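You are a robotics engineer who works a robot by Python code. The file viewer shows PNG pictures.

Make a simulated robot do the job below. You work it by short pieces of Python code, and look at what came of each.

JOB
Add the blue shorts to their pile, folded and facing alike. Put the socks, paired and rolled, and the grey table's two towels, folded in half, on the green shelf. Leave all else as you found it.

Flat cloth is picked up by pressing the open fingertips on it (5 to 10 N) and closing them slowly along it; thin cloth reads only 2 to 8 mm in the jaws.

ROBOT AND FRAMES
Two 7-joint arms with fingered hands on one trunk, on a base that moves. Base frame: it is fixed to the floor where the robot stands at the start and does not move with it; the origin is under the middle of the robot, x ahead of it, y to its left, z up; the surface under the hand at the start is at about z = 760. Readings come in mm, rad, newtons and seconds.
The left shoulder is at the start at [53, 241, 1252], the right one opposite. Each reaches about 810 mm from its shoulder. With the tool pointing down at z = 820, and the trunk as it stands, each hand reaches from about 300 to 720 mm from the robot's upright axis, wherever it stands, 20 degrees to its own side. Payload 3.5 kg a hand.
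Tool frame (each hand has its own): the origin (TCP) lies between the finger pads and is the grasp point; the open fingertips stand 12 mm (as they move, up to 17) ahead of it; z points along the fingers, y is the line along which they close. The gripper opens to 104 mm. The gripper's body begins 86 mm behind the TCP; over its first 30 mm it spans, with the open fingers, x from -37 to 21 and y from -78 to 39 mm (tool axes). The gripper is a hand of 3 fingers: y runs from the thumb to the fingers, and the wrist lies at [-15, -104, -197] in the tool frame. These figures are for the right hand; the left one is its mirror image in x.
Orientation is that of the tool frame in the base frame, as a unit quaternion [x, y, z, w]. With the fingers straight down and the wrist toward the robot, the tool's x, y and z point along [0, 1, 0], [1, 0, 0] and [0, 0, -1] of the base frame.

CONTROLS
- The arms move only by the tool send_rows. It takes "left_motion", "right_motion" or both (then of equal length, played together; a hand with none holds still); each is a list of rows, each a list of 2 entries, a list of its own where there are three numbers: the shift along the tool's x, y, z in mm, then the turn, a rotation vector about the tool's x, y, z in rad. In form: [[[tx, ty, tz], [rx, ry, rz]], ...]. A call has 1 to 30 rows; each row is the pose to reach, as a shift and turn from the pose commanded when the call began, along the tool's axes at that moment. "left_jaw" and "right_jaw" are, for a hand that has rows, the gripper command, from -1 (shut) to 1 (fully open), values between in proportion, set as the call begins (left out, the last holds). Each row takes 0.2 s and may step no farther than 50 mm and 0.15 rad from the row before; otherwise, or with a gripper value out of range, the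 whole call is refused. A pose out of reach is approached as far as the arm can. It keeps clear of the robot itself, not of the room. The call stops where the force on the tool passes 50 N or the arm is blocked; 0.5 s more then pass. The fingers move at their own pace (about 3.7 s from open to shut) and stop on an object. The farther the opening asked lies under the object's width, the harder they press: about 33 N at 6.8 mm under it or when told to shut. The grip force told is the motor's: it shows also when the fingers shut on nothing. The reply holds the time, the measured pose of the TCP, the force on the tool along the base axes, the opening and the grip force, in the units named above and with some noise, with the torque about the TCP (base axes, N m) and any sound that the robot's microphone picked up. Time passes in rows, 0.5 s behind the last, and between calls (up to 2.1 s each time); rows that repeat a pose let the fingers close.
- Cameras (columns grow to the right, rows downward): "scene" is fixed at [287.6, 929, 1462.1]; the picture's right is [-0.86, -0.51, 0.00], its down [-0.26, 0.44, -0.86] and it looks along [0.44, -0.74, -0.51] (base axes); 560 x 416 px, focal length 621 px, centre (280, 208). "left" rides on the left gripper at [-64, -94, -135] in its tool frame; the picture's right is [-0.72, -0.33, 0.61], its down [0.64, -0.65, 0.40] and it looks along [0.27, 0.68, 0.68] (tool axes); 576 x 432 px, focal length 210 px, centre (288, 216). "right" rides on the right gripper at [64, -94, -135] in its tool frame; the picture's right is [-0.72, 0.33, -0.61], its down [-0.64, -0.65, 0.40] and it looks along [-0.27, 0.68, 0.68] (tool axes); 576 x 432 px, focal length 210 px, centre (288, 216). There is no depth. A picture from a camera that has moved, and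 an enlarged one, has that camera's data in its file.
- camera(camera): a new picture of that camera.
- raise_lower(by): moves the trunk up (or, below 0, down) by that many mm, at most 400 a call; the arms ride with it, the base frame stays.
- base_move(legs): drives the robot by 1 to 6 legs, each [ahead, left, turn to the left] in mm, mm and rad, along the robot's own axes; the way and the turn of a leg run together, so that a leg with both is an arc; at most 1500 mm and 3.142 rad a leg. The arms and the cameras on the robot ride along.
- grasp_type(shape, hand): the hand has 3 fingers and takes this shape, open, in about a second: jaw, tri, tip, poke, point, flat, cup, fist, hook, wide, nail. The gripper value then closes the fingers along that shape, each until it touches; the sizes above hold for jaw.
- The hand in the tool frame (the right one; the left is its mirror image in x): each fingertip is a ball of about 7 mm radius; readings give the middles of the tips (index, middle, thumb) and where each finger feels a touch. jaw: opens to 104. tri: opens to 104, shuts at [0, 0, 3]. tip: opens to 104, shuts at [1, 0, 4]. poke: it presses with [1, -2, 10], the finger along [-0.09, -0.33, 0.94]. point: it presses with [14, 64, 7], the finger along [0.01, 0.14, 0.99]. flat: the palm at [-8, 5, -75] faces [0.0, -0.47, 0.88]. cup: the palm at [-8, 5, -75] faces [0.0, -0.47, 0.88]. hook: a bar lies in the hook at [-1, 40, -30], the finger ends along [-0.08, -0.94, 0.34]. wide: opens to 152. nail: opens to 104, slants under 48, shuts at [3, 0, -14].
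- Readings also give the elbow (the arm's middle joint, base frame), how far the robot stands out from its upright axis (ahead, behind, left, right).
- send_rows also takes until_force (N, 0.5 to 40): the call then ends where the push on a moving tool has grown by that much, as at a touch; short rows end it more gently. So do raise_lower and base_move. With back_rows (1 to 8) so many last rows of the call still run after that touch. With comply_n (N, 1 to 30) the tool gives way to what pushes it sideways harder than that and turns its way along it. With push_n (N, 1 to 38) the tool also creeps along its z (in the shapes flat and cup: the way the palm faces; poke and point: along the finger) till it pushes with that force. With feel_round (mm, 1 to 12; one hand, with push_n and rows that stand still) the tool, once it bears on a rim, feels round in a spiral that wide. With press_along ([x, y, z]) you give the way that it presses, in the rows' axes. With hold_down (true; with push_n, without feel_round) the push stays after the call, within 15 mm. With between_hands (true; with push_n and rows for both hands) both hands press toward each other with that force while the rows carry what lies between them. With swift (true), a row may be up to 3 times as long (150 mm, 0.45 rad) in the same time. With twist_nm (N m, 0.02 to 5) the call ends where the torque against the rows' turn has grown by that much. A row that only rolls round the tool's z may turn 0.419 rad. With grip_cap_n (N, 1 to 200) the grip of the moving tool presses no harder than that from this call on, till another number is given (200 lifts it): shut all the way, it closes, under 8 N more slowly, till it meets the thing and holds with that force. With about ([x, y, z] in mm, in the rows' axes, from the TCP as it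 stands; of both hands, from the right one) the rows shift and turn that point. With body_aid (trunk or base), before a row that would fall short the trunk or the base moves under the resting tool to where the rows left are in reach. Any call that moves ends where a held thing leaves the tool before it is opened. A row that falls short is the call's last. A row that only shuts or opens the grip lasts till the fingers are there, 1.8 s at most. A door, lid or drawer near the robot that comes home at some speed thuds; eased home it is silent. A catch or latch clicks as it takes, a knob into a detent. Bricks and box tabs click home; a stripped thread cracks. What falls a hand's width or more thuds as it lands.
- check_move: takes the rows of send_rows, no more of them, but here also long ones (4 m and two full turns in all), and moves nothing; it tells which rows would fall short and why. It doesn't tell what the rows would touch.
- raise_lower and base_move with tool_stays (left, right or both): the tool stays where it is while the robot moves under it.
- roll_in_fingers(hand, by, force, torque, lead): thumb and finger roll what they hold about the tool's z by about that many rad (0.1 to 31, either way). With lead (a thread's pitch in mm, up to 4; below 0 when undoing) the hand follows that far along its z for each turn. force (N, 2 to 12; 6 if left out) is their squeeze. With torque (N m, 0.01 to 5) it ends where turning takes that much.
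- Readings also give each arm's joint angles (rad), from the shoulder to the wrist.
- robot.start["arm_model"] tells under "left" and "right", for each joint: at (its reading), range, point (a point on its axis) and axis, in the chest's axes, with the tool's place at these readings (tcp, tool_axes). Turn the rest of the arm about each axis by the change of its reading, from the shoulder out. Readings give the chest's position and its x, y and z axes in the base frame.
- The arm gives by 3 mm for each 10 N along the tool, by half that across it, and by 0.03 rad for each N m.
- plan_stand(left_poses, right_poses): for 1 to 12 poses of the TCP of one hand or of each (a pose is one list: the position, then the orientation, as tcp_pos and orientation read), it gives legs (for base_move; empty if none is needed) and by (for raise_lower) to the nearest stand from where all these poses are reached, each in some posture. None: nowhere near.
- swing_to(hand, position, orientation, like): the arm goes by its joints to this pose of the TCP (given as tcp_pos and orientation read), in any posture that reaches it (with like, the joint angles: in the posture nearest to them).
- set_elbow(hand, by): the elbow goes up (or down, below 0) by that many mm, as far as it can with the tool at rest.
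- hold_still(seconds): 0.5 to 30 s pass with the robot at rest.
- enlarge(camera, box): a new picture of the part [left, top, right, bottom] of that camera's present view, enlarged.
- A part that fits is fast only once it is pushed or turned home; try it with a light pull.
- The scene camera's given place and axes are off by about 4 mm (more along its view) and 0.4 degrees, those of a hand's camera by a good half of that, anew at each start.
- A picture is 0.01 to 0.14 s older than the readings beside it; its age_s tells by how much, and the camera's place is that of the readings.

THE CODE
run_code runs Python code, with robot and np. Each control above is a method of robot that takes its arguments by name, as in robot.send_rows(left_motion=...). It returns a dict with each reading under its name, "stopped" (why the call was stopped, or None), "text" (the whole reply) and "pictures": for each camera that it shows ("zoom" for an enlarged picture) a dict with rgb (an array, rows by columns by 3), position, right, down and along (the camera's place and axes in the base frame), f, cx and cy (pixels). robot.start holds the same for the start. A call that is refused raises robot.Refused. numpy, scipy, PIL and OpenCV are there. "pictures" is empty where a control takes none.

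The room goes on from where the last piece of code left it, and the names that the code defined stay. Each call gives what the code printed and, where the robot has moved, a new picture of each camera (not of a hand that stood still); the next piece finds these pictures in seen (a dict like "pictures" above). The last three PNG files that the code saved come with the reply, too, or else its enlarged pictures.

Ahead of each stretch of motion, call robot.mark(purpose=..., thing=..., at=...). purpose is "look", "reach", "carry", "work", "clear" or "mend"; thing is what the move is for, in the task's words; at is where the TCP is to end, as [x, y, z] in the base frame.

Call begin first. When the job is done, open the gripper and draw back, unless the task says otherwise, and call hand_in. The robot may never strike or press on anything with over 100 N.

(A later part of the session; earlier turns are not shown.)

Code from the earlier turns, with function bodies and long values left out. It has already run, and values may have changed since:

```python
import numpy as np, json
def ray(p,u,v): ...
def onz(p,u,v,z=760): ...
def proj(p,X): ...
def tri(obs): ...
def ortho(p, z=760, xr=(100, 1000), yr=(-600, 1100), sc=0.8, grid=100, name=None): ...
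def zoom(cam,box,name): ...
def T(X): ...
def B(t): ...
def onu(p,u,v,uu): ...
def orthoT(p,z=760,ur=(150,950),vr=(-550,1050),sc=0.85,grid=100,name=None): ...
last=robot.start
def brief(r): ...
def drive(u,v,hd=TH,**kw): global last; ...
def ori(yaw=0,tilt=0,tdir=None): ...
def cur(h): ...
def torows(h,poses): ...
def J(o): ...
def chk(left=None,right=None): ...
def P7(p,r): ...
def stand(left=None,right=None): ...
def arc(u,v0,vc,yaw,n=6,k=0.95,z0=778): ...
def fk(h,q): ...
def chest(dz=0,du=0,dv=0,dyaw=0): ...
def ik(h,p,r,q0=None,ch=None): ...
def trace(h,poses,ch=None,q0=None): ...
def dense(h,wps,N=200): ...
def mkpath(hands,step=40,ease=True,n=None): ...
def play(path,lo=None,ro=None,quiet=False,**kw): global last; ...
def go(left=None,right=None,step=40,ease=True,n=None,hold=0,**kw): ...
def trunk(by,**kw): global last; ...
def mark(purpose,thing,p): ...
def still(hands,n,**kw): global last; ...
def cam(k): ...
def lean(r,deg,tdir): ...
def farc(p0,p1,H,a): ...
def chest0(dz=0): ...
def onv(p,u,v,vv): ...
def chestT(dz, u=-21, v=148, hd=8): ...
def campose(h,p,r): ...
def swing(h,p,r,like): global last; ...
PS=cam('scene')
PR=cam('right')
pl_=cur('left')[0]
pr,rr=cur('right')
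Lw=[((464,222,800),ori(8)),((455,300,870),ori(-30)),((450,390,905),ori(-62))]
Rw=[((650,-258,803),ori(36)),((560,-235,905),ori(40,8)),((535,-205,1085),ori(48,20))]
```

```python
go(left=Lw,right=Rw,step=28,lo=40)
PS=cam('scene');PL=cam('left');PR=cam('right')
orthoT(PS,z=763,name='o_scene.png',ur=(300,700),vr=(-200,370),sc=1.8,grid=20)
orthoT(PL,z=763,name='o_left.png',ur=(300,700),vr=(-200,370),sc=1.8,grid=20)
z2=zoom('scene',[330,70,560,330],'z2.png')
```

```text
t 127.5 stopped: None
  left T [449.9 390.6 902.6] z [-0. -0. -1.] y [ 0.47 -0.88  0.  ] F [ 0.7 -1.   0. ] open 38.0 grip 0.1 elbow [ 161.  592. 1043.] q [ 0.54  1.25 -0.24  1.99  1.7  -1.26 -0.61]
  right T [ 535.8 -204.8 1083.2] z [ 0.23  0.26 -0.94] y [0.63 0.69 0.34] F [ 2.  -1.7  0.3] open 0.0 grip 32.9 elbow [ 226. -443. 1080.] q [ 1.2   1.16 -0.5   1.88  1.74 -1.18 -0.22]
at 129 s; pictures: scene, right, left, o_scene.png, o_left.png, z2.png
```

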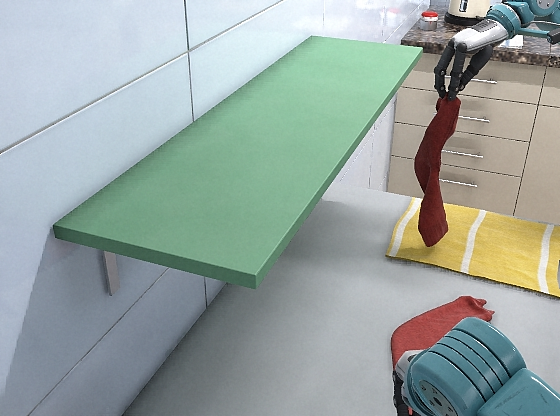

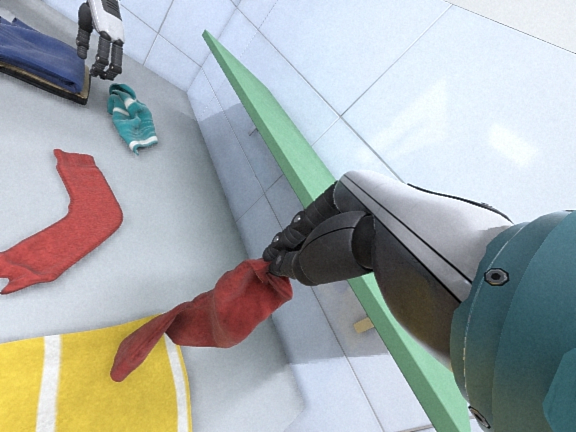

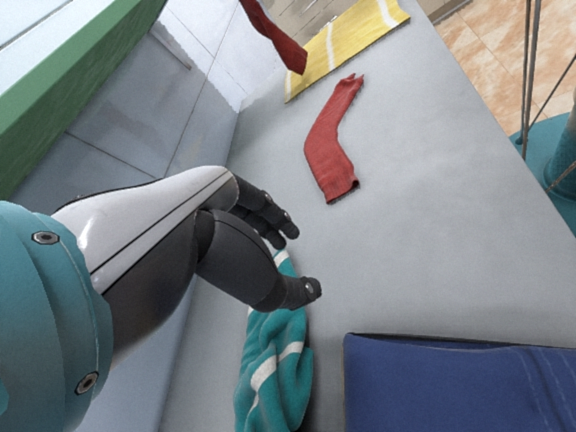

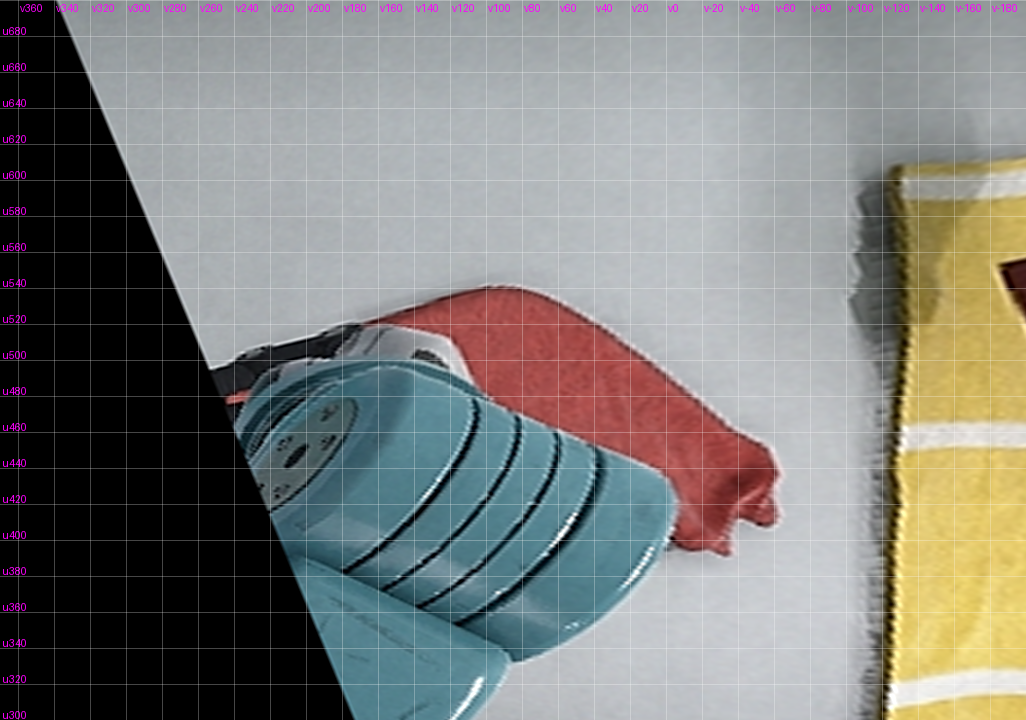

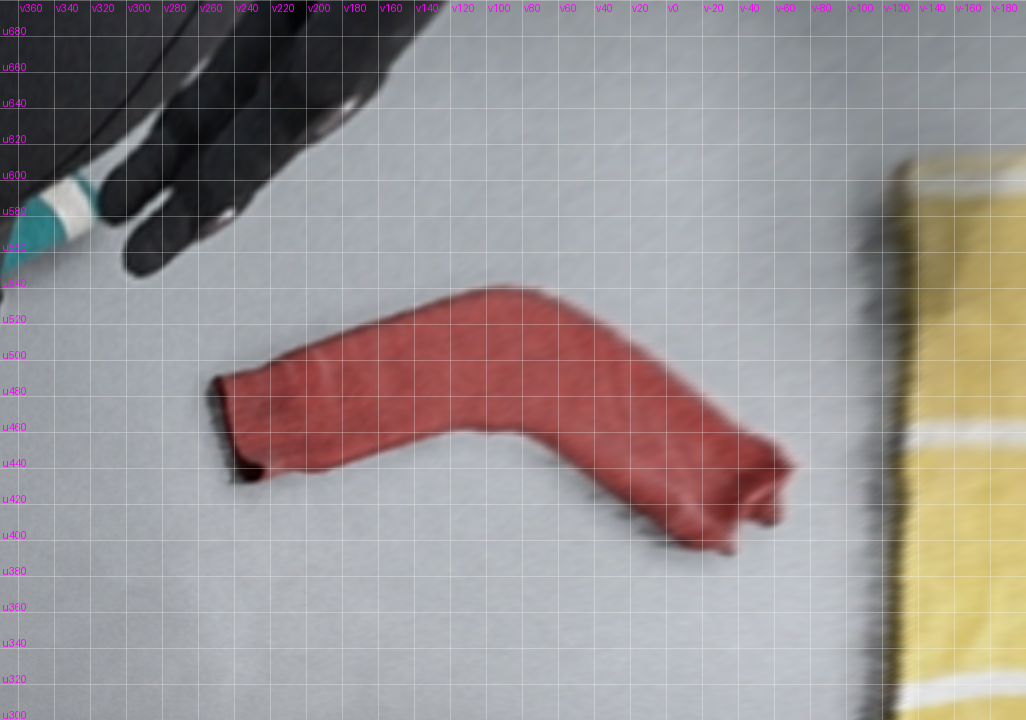

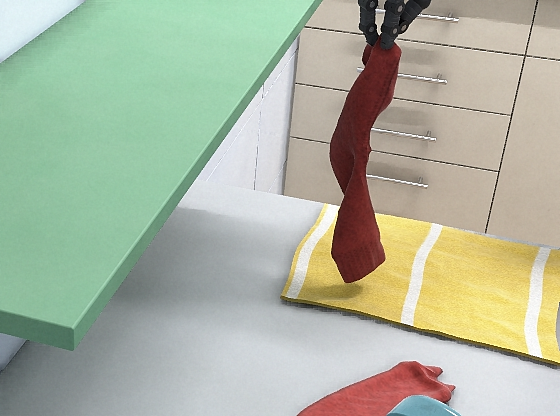

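```python
z1=zoom('scene',[370,85,510,260],'z1.png')
z2=zoom('right',[90,230,330,410],'z2.png')
z3=zoom('left',[220,0,340,90],'z3.png')
print(robot.camera(camera='scene')['t'] if 't' in robot.camera(camera='scene') else '')
```

```text
at 130 s; pictures: z1.png, z2.png, z3.png
```

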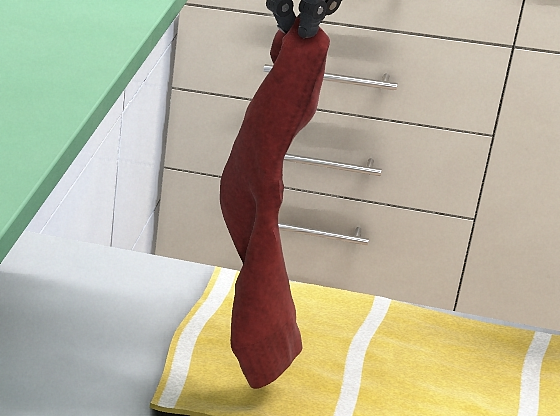

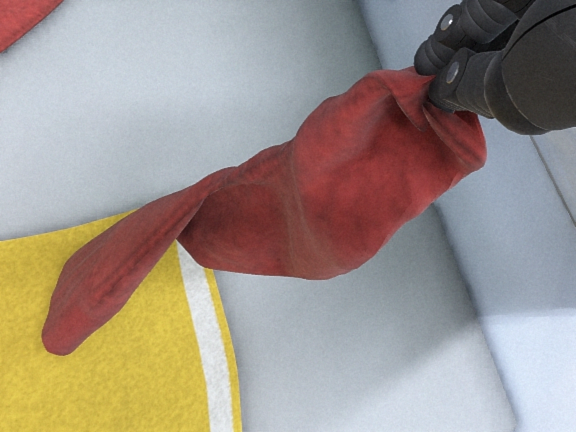

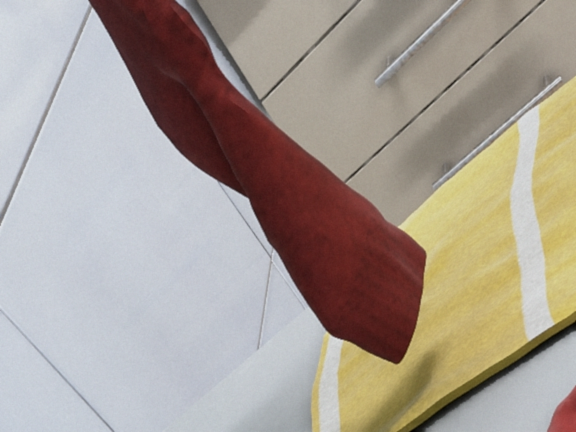

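```python
for n,o in dict(a=[(z1,257,388),(z3,400,362)],b=[(z1,300,347),(z3,425,255)],c=[(z1,232,342),(z3,330,335)],heel=[(z1,220,190),(z3,165,135)]).items():
    X,e=tri(o);print(n,T(X).round(),e,proj(z2,X)[0].round())
print(cur('right')[0])
```

```text
a [ 527. -144.  791.] [0.7, 0.7] [ 93. 228.]
b [ 503. -199.  805.] [0.4, 0.4] [ 54. 337.]
c [ 554. -159.  820.] [1.4, 1.4] [163. 223.]
heel [ 587. -218.  924.] [0.2, 0.2] [328. 242.]
[ 535.81688569 -204.76404716 1083.2       ]
at 130 s; pictures: none, as the robot has not moved
```

```python
Rw=[((525,0,1090),ori(70,16)),((520,180,1088),ori(88,12)),((520,262,1078),ori(97,10))]
Lw=[((435,410,908),ori(-62)),((415,430,912),ori(-62)),((400,440,915),ori(-62))]
trace('right',Rw+[((470,200,1035),ori(97,10))]);chk(Lw,Rw)
go(left=Lw,right=Rw,step=25,hold=3)
z1=zoom('left',[240,60,440,250],'z1.png')
z2=zoom('right',[60,200,340,410],'z2.png')
```

```text
right [ 525    0 1090] err 0.0 q [ 1.5   0.62 -0.78  1.8   1.61 -1.31 -0.13] elb [ 353. -330. 1082.] wr [ 486. -151. 1251.]
  right [ 520  180 1088] err 0.0 q [ 1.67  0.06 -0.94  1.31  1.59 -1.34 -0.35] elb [ 402. -168. 1117.] wr [ 530.   36. 1259.]
  right [ 520  262 1078] err 0.0 q [ 1.77 -0.27 -0.95  0.8   1.63 -1.36 -0.66] elb [ 384.  -70. 1148.] wr [ 552.  128. 1254.]
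  right [ 470  200 1035] err 0.0 q [ 1.55  0.04 -0.99  1.44  1.57 -1.33 -0.39] elb [ 398. -159. 1081.] wr [ 502.   66. 1211.]
every row is in reach
left fingertips at the last pose, as now bent (base frame): [[345.0, 466.0, 910.0], [359.0, 476.0, 910.0], [318.0, 514.0, 911.0]]
right fingertips at the last pose, as now bent (base frame): [[471.0, 331.0, 1073.0], [487.0, 341.0, 1072.0], [481.0, 330.0, 1074.0]]
t 135.0 stopped: None
  left T [399.7 439.7 914.5] z [-0.01 -0.   -1.  ] y [ 0.47 -0.88  0.  ] F [ 0.2 -0.3 -0.5] open 38.0 grip 0.1 elbow [  99.  600. 1047.] q [-0.12  1.26  0.47  2.04  1.8  -1.35 -0.74]
  right T [ 518.7  262.2 1077.2] z [-0.02  0.17 -0.98] y [-0.12  0.98  0.17] F [ 1.1 -0.1  0. ] open 0.0 grip 32.5 elbow [ 386.  -80. 1165.] q [ 1.84 -0.22 -1.14  0.81  1.84 -1.27 -0.68]
at 136 s; pictures: scene, right, left, z1.png, z2.png
```

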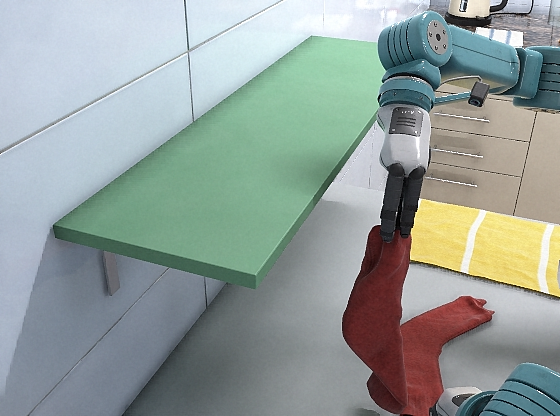

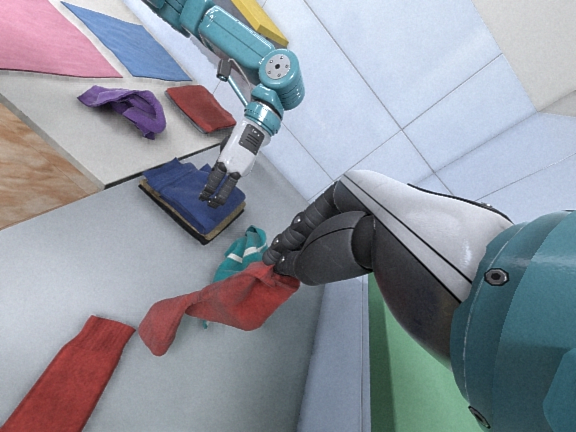

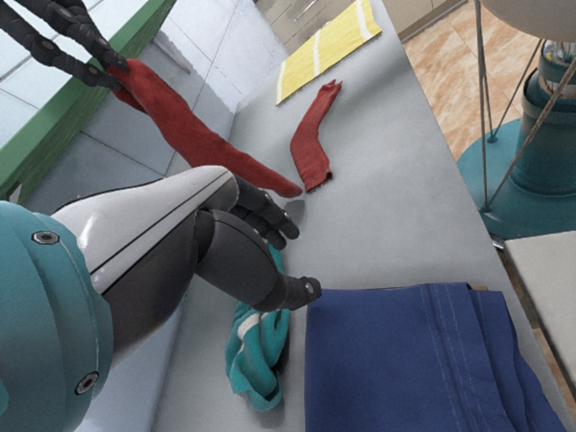

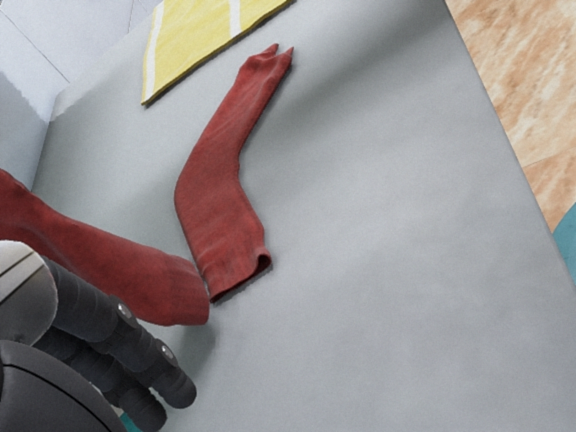

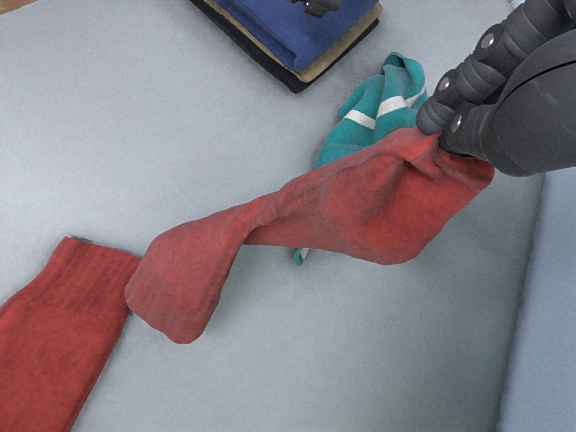

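```python
Rw=[((490,232,1080),ori(55,12)),((464,208,1074),ori(12,12))]
chk(right=Rw+[((465,120,930),ori(30,10)),((430,-20,790),ori(55,10))])
go(right=Rw,step=22,hold=4)
z1=zoom('left',[240,60,440,250],'z1.png')
z2=zoom('right',[0,160,340,420],'z2.png')
z3=zoom('scene',[360,280,560,416],'z3.png')
```

```text
every row is in reach
right fingertips at the last pose, as now bent (base frame): [[424.0, 42.0, 787.0], [445.0, 43.0, 785.0], [435.0, 37.0, 788.0]]
t 143.4 stopped: None
  left T [399.6 439.8 914.6] z [-0.01 -0.   -1.  ] y [ 0.47 -0.88  0.  ] F [ 0.3 -0.5 -0.2] open 38.0 grip 0.1 elbow [  99.  600. 1046.] q [-0.12  1.26  0.48  2.05  1.81 -1.35 -0.74]
  right T [ 464.4  207.6 1073.9] z [ 0.2   0.04 -0.98] y [0.96 0.21 0.21] F [ 0.8 -0.1  0.3] open 0.0 grip 32.7 elbow [ 361. -114. 1271.] q [ 2.26 -0.1  -1.59  1.73  1.19 -1.48  1.68]
at 144 s; pictures: scene, right, z1.png, z2.png, z3.png
```

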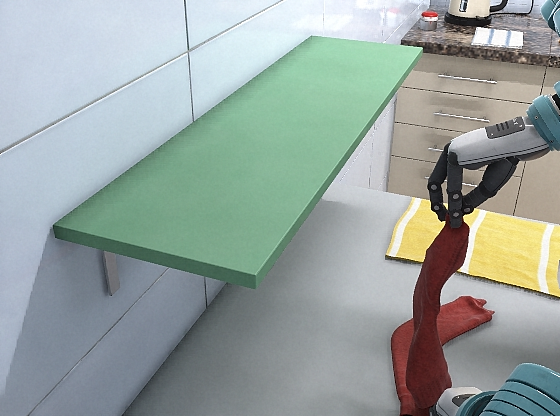

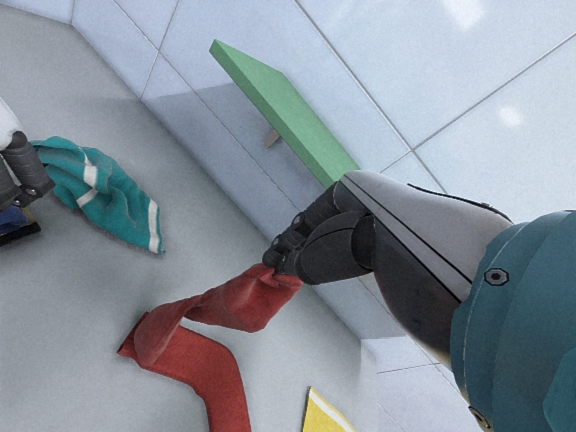

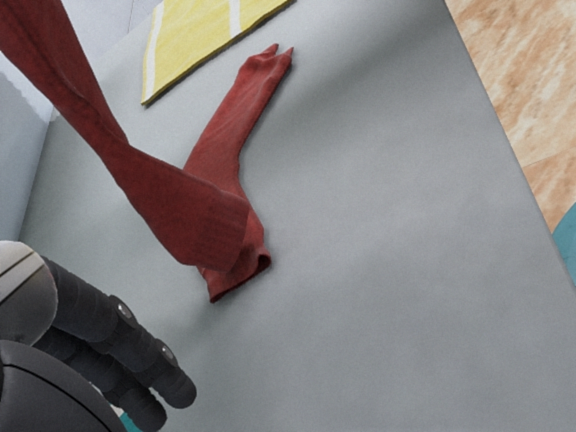

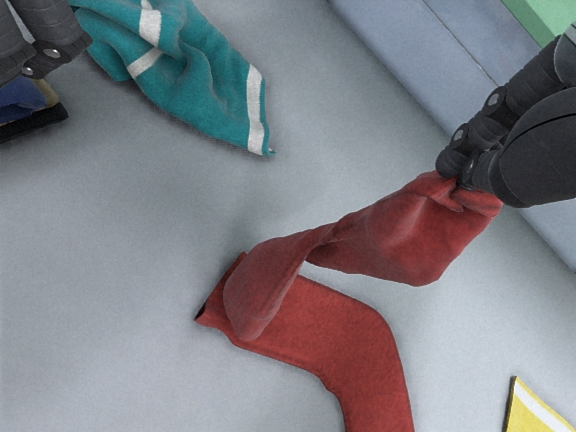

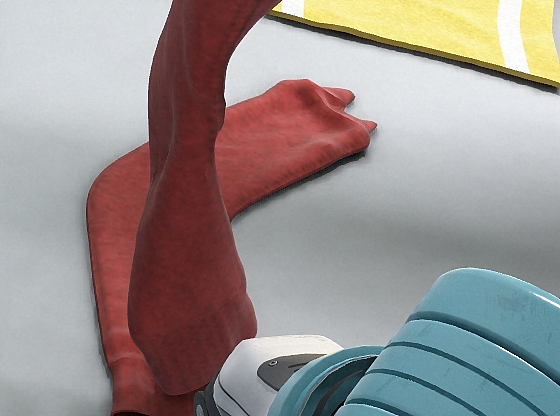

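```python
for n,o in dict(a=[(z1,228,273),(z2,225,300)],b=[(z1,250,203),(z2,248,342)]).items():
    X,e=tri(o);print(n,T(X).round(),e)
```

```text
a [458. 231. 770.] [10.5, 10.5]
b [433. 190. 793.] [0.7, 0.7]
at 144 s; pictures: none, as the robot has not moved
```

```python
go(right=[((478,238,1070),ori(2,12)),((481,228,1040),ori(2,12)),((486,165,985),ori(8,12)),((487,95,925),ori(22,12))],step=16)
z1=zoom('left',[240,60,440,250],'z1.png')
z3=zoom('scene',[360,250,560,416],'z3.png')
orthoT(cam('right'),z=766,name='o_right.png',ur=(340,640),vr=(-120,330),sc=2,grid=20)
```

```text
t 148.1 stopped: None
  left T [399.6 439.9 914.5] z [-0.01 -0.   -1.  ] y [ 0.47 -0.88  0.  ] F [-0.1 -1.  -0.3] open 38.0 grip 0.1 elbow [  99.  600. 1046.] q [-0.12  1.26  0.47  2.05  1.8  -1.35 -0.74]
  right T [486.3  94.8 925. ] z [ 0.19  0.08 -0.98] y [0.91 0.37 0.21] F [ 1.2 -0.2 -0.1] open 0.0 grip 33.3 elbow [ 392. -243. 1159.] q [ 1.88  0.33 -1.81  2.14  0.68 -1.31  1.64]
at 148 s; pictures: scene, right, z1.png, z3.png, o_right.png
```

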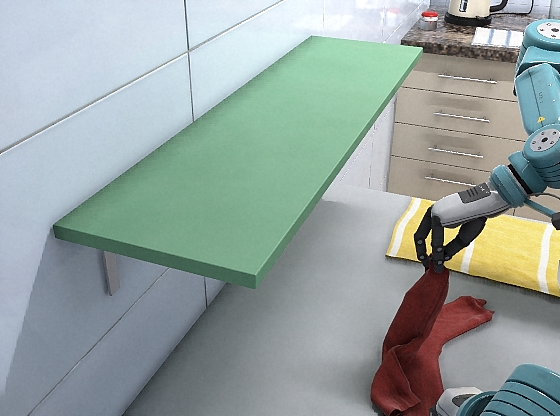

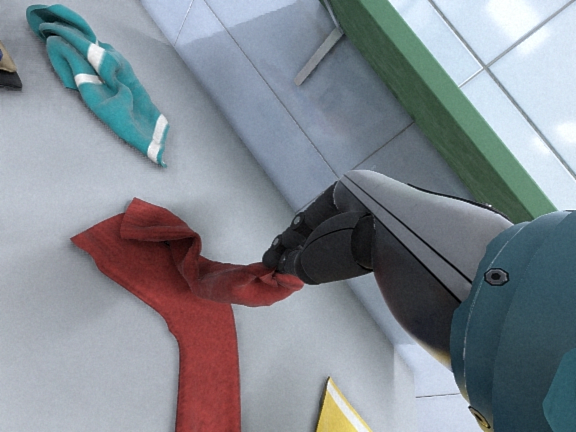

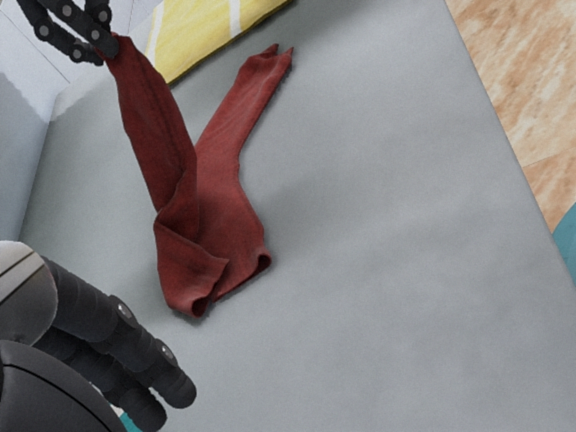

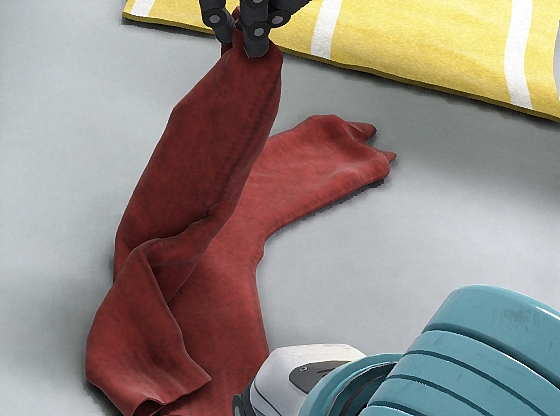

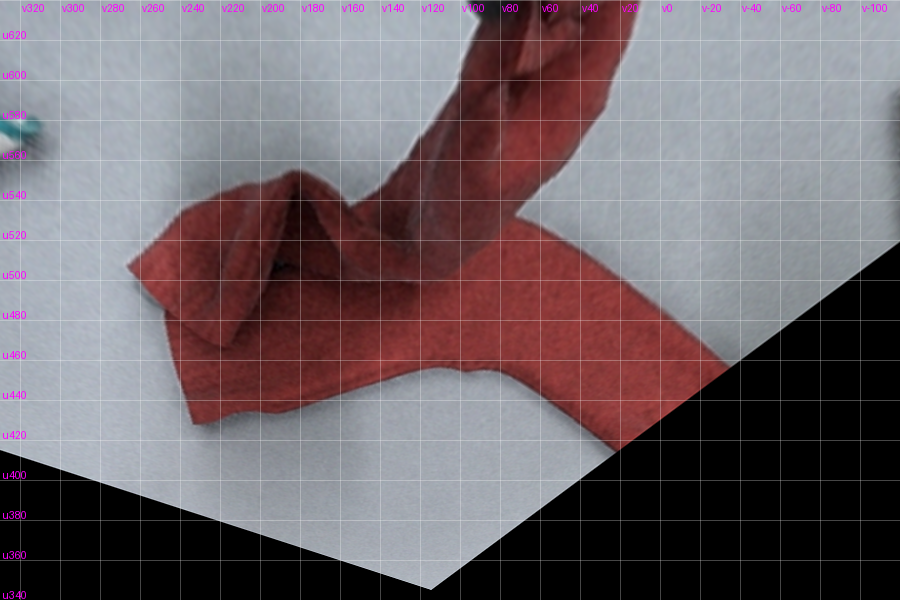

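```python
go(right=[((465,35,875),ori(38,10)),((432,-12,820),ori(52,8)),((420,-28,798),ori(55,5))],step=14)
z1=zoom('left',[240,60,440,250],'z1.png')
z3=zoom('scene',[360,250,560,416],'z3.png')
orthoT(cam('right'),z=766,name='o_right.png',ur=(340,640),vr=(-120,330),sc=2,grid=20)
```

```text
t 151.6 stopped: None
  left T [399.6 439.9 914.6] z [-0.01 -0.   -1.  ] y [ 0.47 -0.88  0.  ] F [ 0.3 -0.8 -0.6] open 38.0 grip 0.1 elbow [  99.  600. 1047.] q [-0.12  1.26  0.47  2.04  1.8  -1.35 -0.74]
  right T [419.8 -27.6 797.7] z [ 0.05  0.07 -1.  ] y [0.58 0.81 0.09] F [ 1.  -0.  -0.3] open 0.0 grip 33.1 elbow [ 323. -377. 1122.] q [ 1.8   0.82 -2.2   2.25  0.47 -0.57  1.08]
at 152 s; pictures: scene, right, z1.png, z3.png, o_right.png
```

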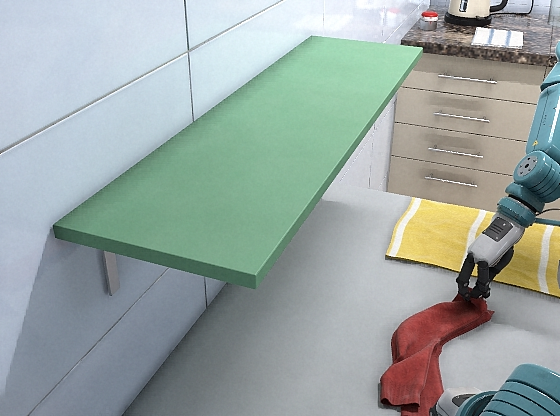

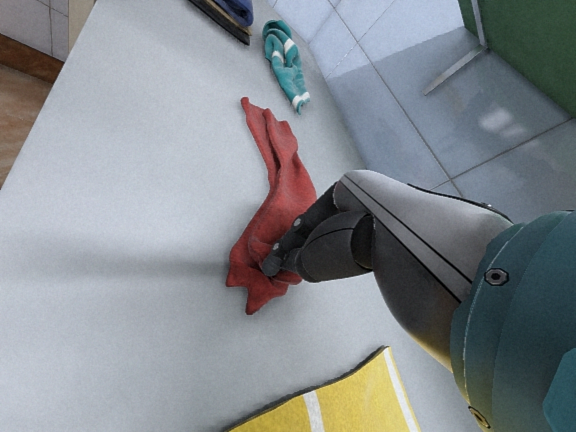

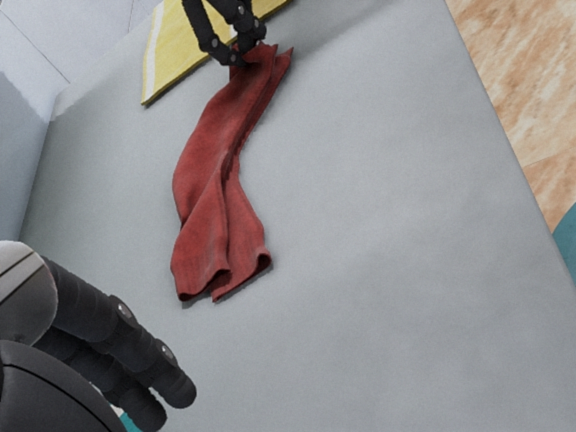

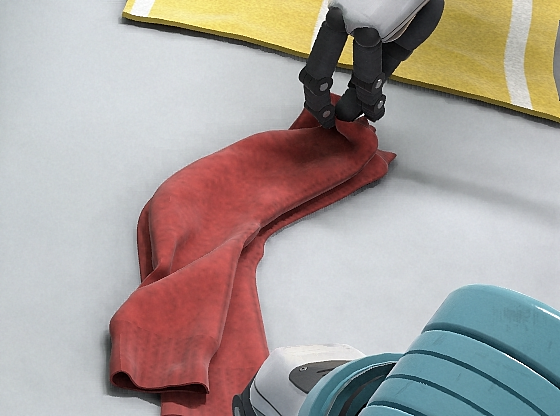

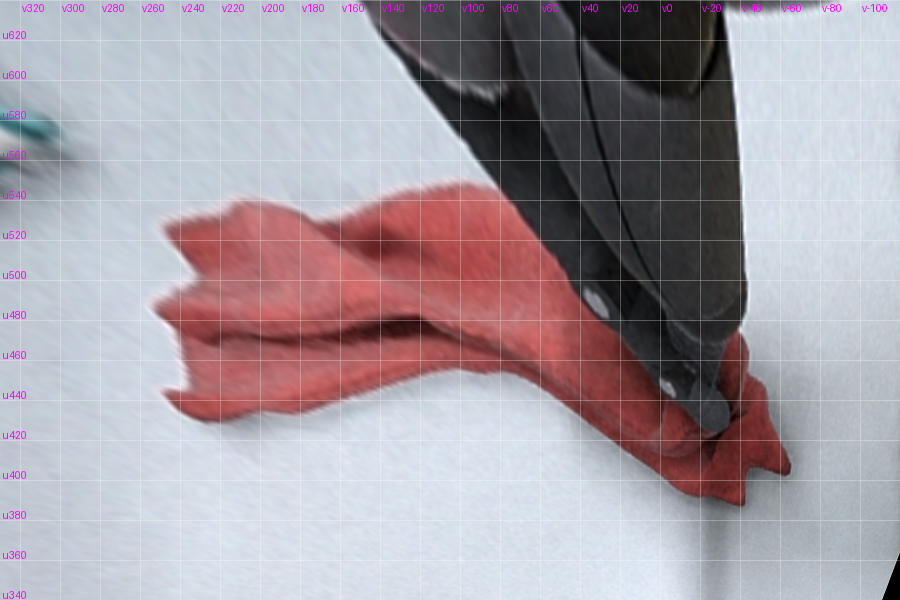

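```python
mark('work','socks',(514,208,775))
Lw=[((490,330,880),ori(-63)),((558,228,815),ori(-64)),((560,221,776),ori(-64))]
Rw=[((421,-26,792),ori(55,3)),((422,-24,790),ori(55,0)),((423,-23,790),ori(55,0))]
chk(Lw+[((514,208,775),ori(-64))],Rw+[Rw[-1]])
go(left=Lw,right=Rw,step=30,lo=34)
go(left=[((513,207,775),ori(-64))],right=[((423,-23,789),ori(55))],step=8,ro=36)
z3=zoom('scene',[360,250,560,416],'z3.png')
z2=zoom('right',[180,70,380,330],'z2.png')
orthoT(cam('left'),z=768,name='o_left.png',ur=(340,640),vr=(-120,330),sc=2,grid=20)
```

```text
every row is in reach
left fingertips at the last pose, as now bent (base frame): [[490.0, 252.0, 770.0], [504.0, 262.0, 770.0], [464.0, 301.0, 771.0]]
right fingertips at the last pose, as now bent (base frame): [[413.0, 28.0, 792.0], [438.0, 40.0, 782.0], [429.0, 37.0, 790.0]]
t 154.8 stopped: None
  left T [560.1 221.8 774.6] z [ 0.    0.01 -1.  ] y [ 0.44 -0.9  -0.  ] F [-0.  -0.3 -0.3] open 35.6 grip 0.0 elbow [283. 451. 934.] q [ 0.86  0.55 -0.68  1.54  1.15 -1.23 -0.58]
  right T [423.1 -22.8 790.4] z [ 0.    0.01 -1.  ] y [0.57 0.82 0.01] F [ 1.2 -0.3 -0.1] open 0.0 grip 32.9 elbow [ 342. -354. 1134.] q [ 1.86  0.72 -2.23  2.2   0.6  -0.58  1.05]
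t 156.7 stopped: None
  left T [512.7 206.8 775.5] z [-0.  0. -1.] y [ 0.44 -0.9  -0.  ] F [ 1.2  0.  -0.2] open 35.6 grip 0.1 elbow [256. 466. 924.] q [ 0.76  0.61 -0.68  1.77  1.09 -1.23 -0.44]
  right T [422.9 -22.9 789.3] z [ 0. -0. -1.] y [ 0.57  0.82 -0.  ] F [ 0.7 -0.2 -0.2] open 38.0 grip 0.0 elbow [ 342. -353. 1133.] q [ 1.85  0.72 -2.23  2.2   0.59 -0.59  1.05]
at 157 s; pictures: scene, right, left, z3.png, z2.png, o_left.png
```

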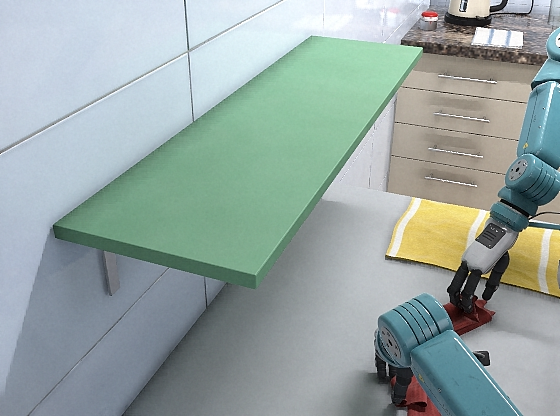

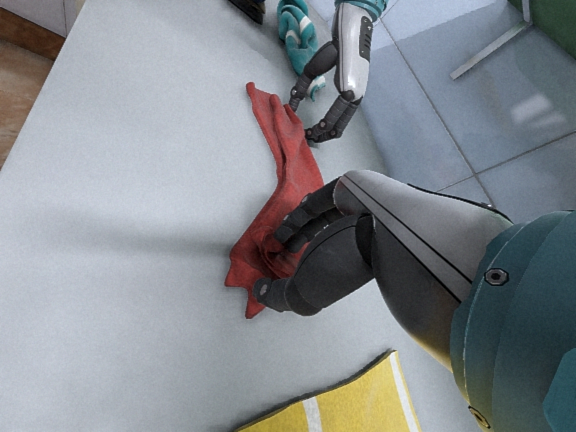

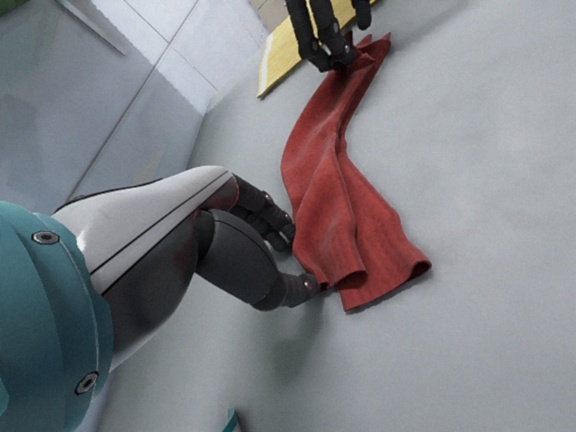

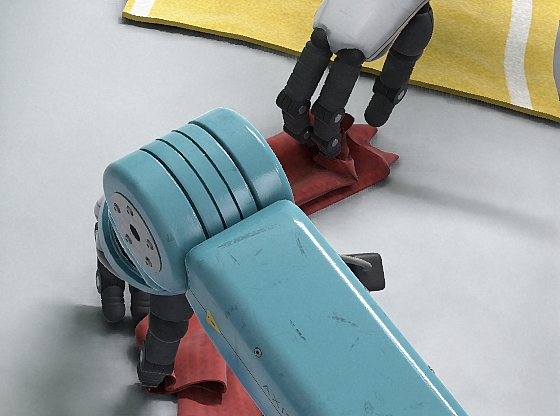

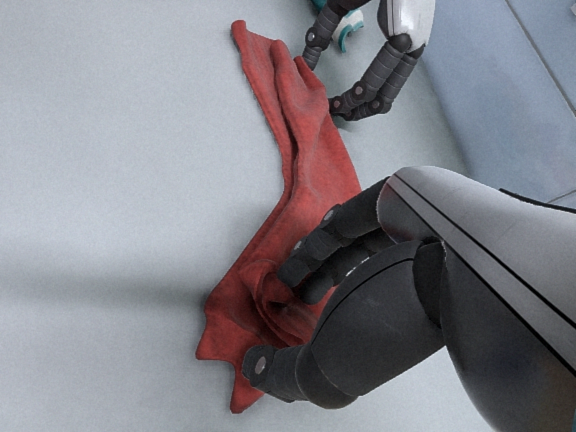

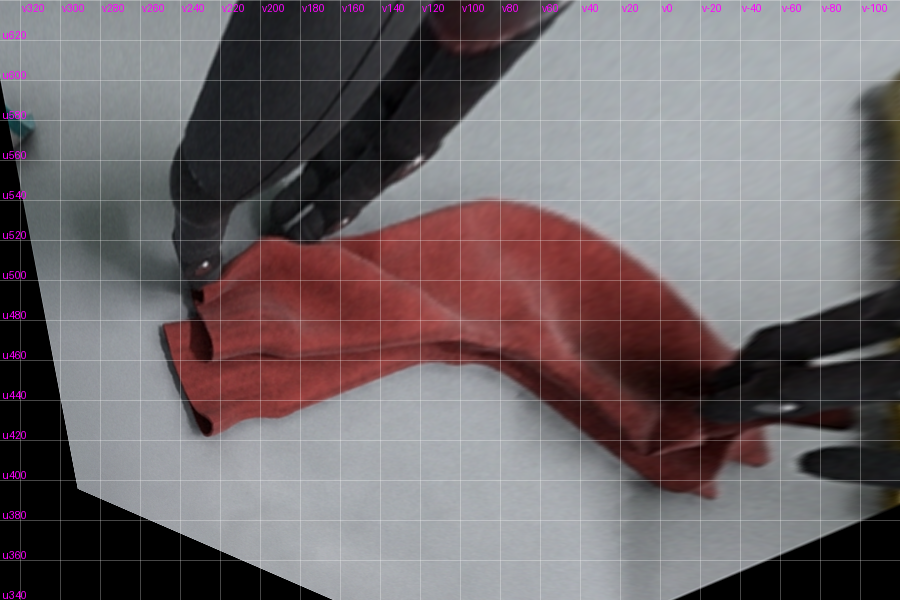

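```python
mark('reach','socks',(423,-23,775))
Lw=[((520,215,810),ori(-65)),((440,250,850),ori(-72)),((372,265,850),ori(-76))]
pr,rr=cur('right')
Rw=[((422,-24,787),ori(55)),((421,-25,783),ori(55)),((421,-25,779),ori(55))]
chk(Lw,Rw)
go(left=Lw,right=Rw,step=30)
still(['right'],5,push_n=6)
z1=zoom('scene',[420,255,530,340],'z1.png')
still(['right'],9,push_n=6,right_jaw=-1)
print(last['right_fingertips'])
z2=zoom('scene',[420,255,530,340],'z2.png')
z3=zoom('right',[200,190,360,330],'z3.png')
```

```text
every row is in reach
left fingertips at the last pose, as now bent (base frame): [[335.0, 289.0, 846.0], [351.0, 295.0, 846.0], [322.0, 337.0, 846.0]]
right fingertips at the last pose, as now bent (base frame): [[426.0, 59.0, 774.0], [441.0, 51.0, 774.0], [408.0, 10.0, 776.0]]
t 158.8 stopped: None
  left T [371.3 264.4 850. ] z [ 0.   -0.01 -1.  ] y [ 0.25 -0.97  0.01] F [-0.  -0.9 -0.6] open 35.6 grip 0.1 elbow [169. 566. 985.] q [ 0.48  1.06 -0.43  2.34  1.42 -1.24 -0.44]
  right T [421.3 -24.9 779.3] z [-0.  0. -1.] y [ 0.57  0.82 -0.  ] F [0.6 0.3 1.2] open 38.0 grip 0.1 elbow [ 341. -354. 1125.] q [ 1.82  0.72 -2.23  2.18  0.57 -0.58  1.04]
t 160.2 stopped: None
  left T [371.4 264.4 850. ] z [-0.   -0.01 -1.  ] y [ 0.25 -0.97  0.01] F [-0.  -1.  -0.4] open 35.6 grip 0.0 elbow [169. 566. 985.] q [ 0.48  1.06 -0.43  2.33  1.42 -1.24 -0.44]
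  right T [421.  -24.5 776.5] z [-0.  0. -1.] y [0.57 0.82 0.  ] F [0.1 0.3 6.5] open 36.6 grip 0.0 elbow [ 341. -355. 1121.] q [ 1.8   0.72 -2.23  2.18  0.56 -0.58  1.05]
t 163.8 stopped: None
  left T [371.4 264.4 850. ] z [-0.   -0.01 -1.  ] y [ 0.25 -0.97  0.01] F [ 0.2 -1.1 -0.6] open 35.6 grip 0.0 elbow [169. 566. 985.] q [ 0.48  1.06 -0.43  2.33  1.42 -1.24 -0.44]
  right T [420.8 -24.4 776.3] z [-0.  0. -1.] y [ 0.57  0.82 -0.  ] F [ 0.7 -1.   6.6] open 0.0 grip 33.6 elbow [ 341. -354. 1122.] q [ 1.8   0.72 -2.23  2.18  0.56 -0.58  1.04]
[[5.5, 2.2, 3.5], [-10.4, 2.7, 4.7], [-0.8, -8.8, 3.7]]
at 164 s; pictures: scene, right, left, z1.png, z2.png, z3.png
```

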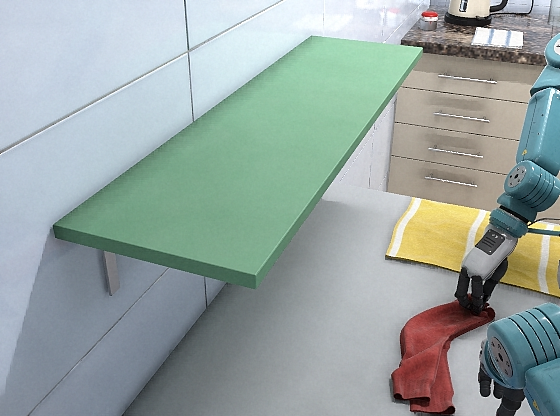

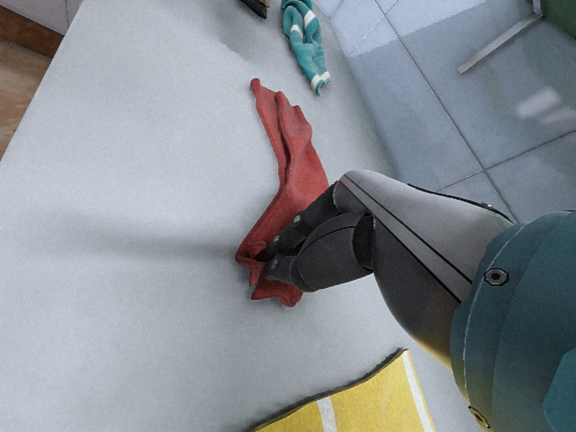

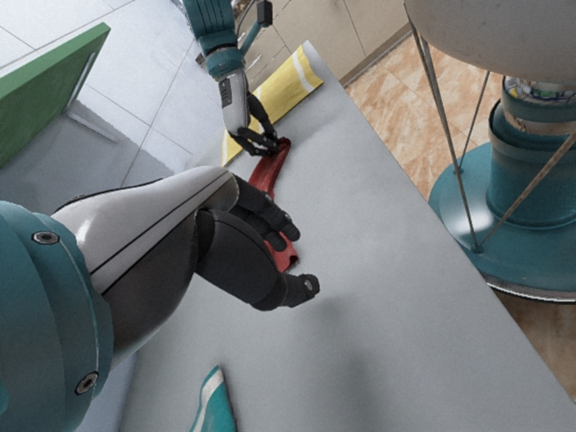

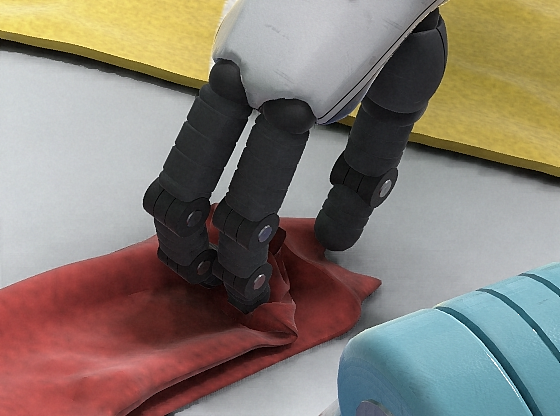

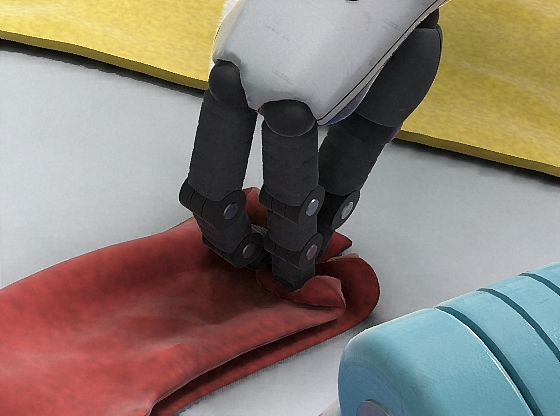

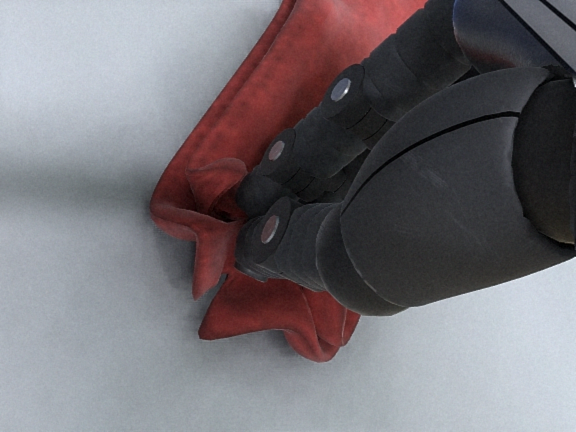

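```python
def hv(H): a=np.radians(H); return np.array([np.cos(a),np.sin(a),0])
def at(p,H,ds,z): q=np.array(p,float)+hv(H)*ds; q[2]=z; return q
p0=cur('right')[0];H=55
Rw=[(at(p0,H,ds,z),ori(H,t)) for t,ds,z in [(-10,4,793),(-30,22,809),(-48,46,808),(-62,64,799)]]
trace('right',Rw);chk(right=Rw)
mark('work','socks',Rw[-1][0])
go(right=Rw,step=25)
z1=zoom('scene',[400,240,530,340],'z1.png')
z2=zoom('left',[215,90,335,200],'z2.png')
z3=zoom('right',[200,190,360,330],'z3.png')
```

```text
right [423. -21. 793.] err 0.0 q [ 1.97  0.56 -2.28  2.12  0.95 -0.62  0.92] elb [ 365. -313. 1166.] wr [ 396.  -86. 1005.]
  right [433.  -6. 809.] err 0.0 q [ 1.94  0.33 -2.12  1.83  1.55 -0.95  0.52] elb [ 390. -246. 1167.] wr [ 450.   -8. 1032.]
  right [447.  13. 808.] err 0.0 q [ 1.84  0.06 -2.06  1.38  1.81 -1.29  0.29] elb [ 402. -164. 1138.] wr [ 504.   67. 1018.]
  right [458.  28. 799.] err 0.0 q [ 1.68 -0.21 -2.09  0.86  1.88 -1.58  0.07] elb [ 386.  -84. 1092.] wr [542. 122. 984.]
every row is in reach
right fingertips at the last pose, as now bent (base frame): [[442.0, 91.0, 793.0], [457.0, 84.0, 792.0], [446.0, 83.0, 803.0]]
t 167.1 stopped: None
  left T [371.7 264.2 850.1] z [-0.   -0.01 -1.  ] y [ 0.25 -0.97  0.01] F [ 0.5 -0.6 -0.2] open 35.6 grip 0.0 elbow [170. 566. 985.] q [ 0.48  1.06 -0.43  2.34  1.42 -1.24 -0.44]
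  right T [456.9  27.3 796.9] z [-0.51 -0.73 -0.47] y [ 0.27  0.38 -0.88] F [-0.1 -0.1  0.3] open 0.0 grip 33.4 elbow [ 386.  -90. 1079.] q [ 1.63 -0.19 -1.97  0.86  1.75 -1.64  0.08]
at 167 s; pictures: scene, right, z1.png, z2.png, z3.png
```

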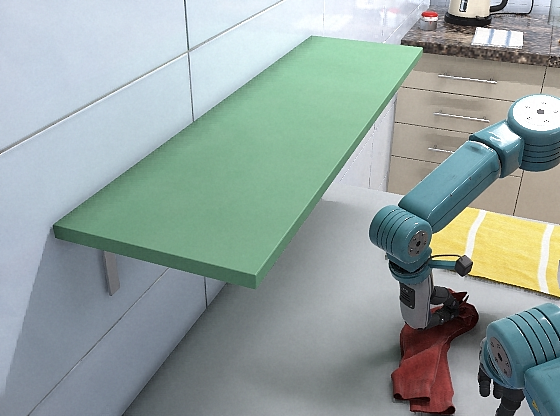

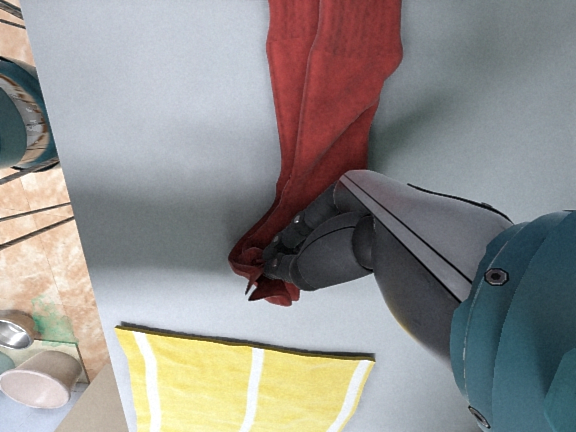

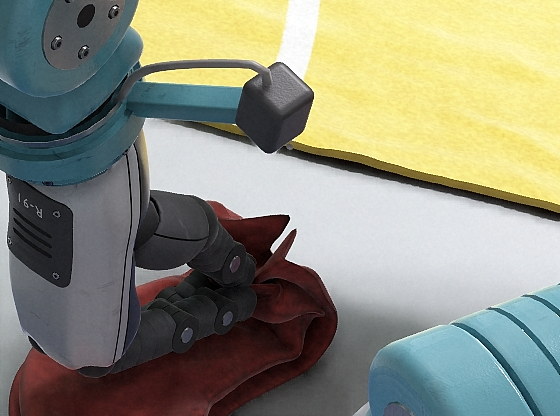

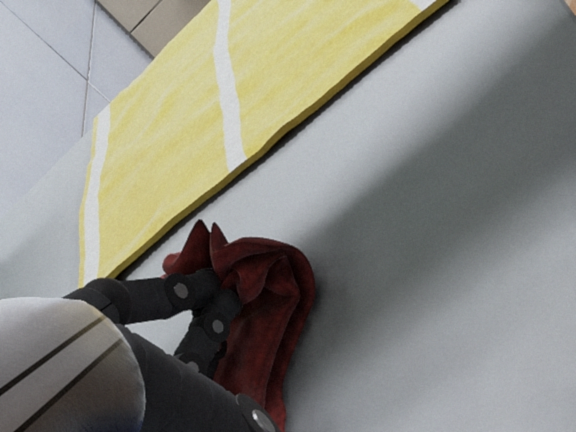

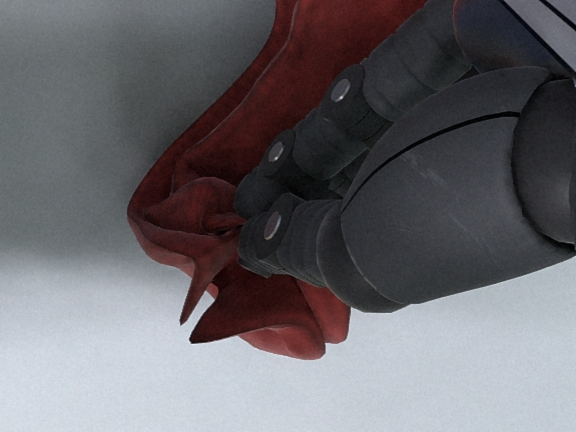

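```python
p1=cur('right')[0]
go(right=[(at(p1,H,7,790),ori(H,-60))],n=3)
go(right=[(at(p1,H,8,795),ori(H,-60)),(at(p1,H,10,797),ori(H,-60)),(at(p1,H,32,806),ori(H,-56)),(at(p1,H,36,835),ori(H,-40))],n=10,ro=14)
z1=zoom('scene',[400,240,530,340],'z1.png')
z2=zoom('left',[215,90,335,200],'z2.png')
z3=zoom('right',[150,190,360,380],'z3.png')
```

```text
t 168.1 stopped: None
  left T [371.6 264.4 849.9] z [-0.   -0.01 -1.  ] y [ 0.24 -0.97  0.01] F [ 0.5 -0.4 -0.1] open 35.6 grip 0.1 elbow [169. 565. 985.] q [ 0.48  1.06 -0.43  2.33  1.42 -1.24 -0.44]
  right T [461.5  33.3 789.7] z [-0.49 -0.71 -0.5 ] y [ 0.28  0.41 -0.87] F [-0.7  0.7 -0.3] open 0.0 grip 33.2 elbow [ 384.  -92. 1066.] q [ 1.57 -0.18 -1.87  0.85  1.64 -1.65  0.08]
t 170.4 stopped: None
  left T [371.7 264.5 849.7] z [-0.   -0.01 -1.  ] y [ 0.24 -0.97  0.01] F [ 0.6 -0.5 -0.1] open 35.6 grip 0.1 elbow [169. 566. 985.] q [ 0.48  1.06 -0.43  2.33  1.42 -1.24 -0.44]
  right T [477.6  56.7 835.1] z [-0.37 -0.53 -0.77] y [ 0.44  0.63 -0.64] F [-0.2  1.4  0.4] open 16.5 grip 0.0 elbow [ 399. -165. 1085.] q [ 1.62  0.07 -1.63  1.3   1.46 -1.52  0.28]
at 170 s; pictures: scene, right, z1.png, z2.png, z3.png
```

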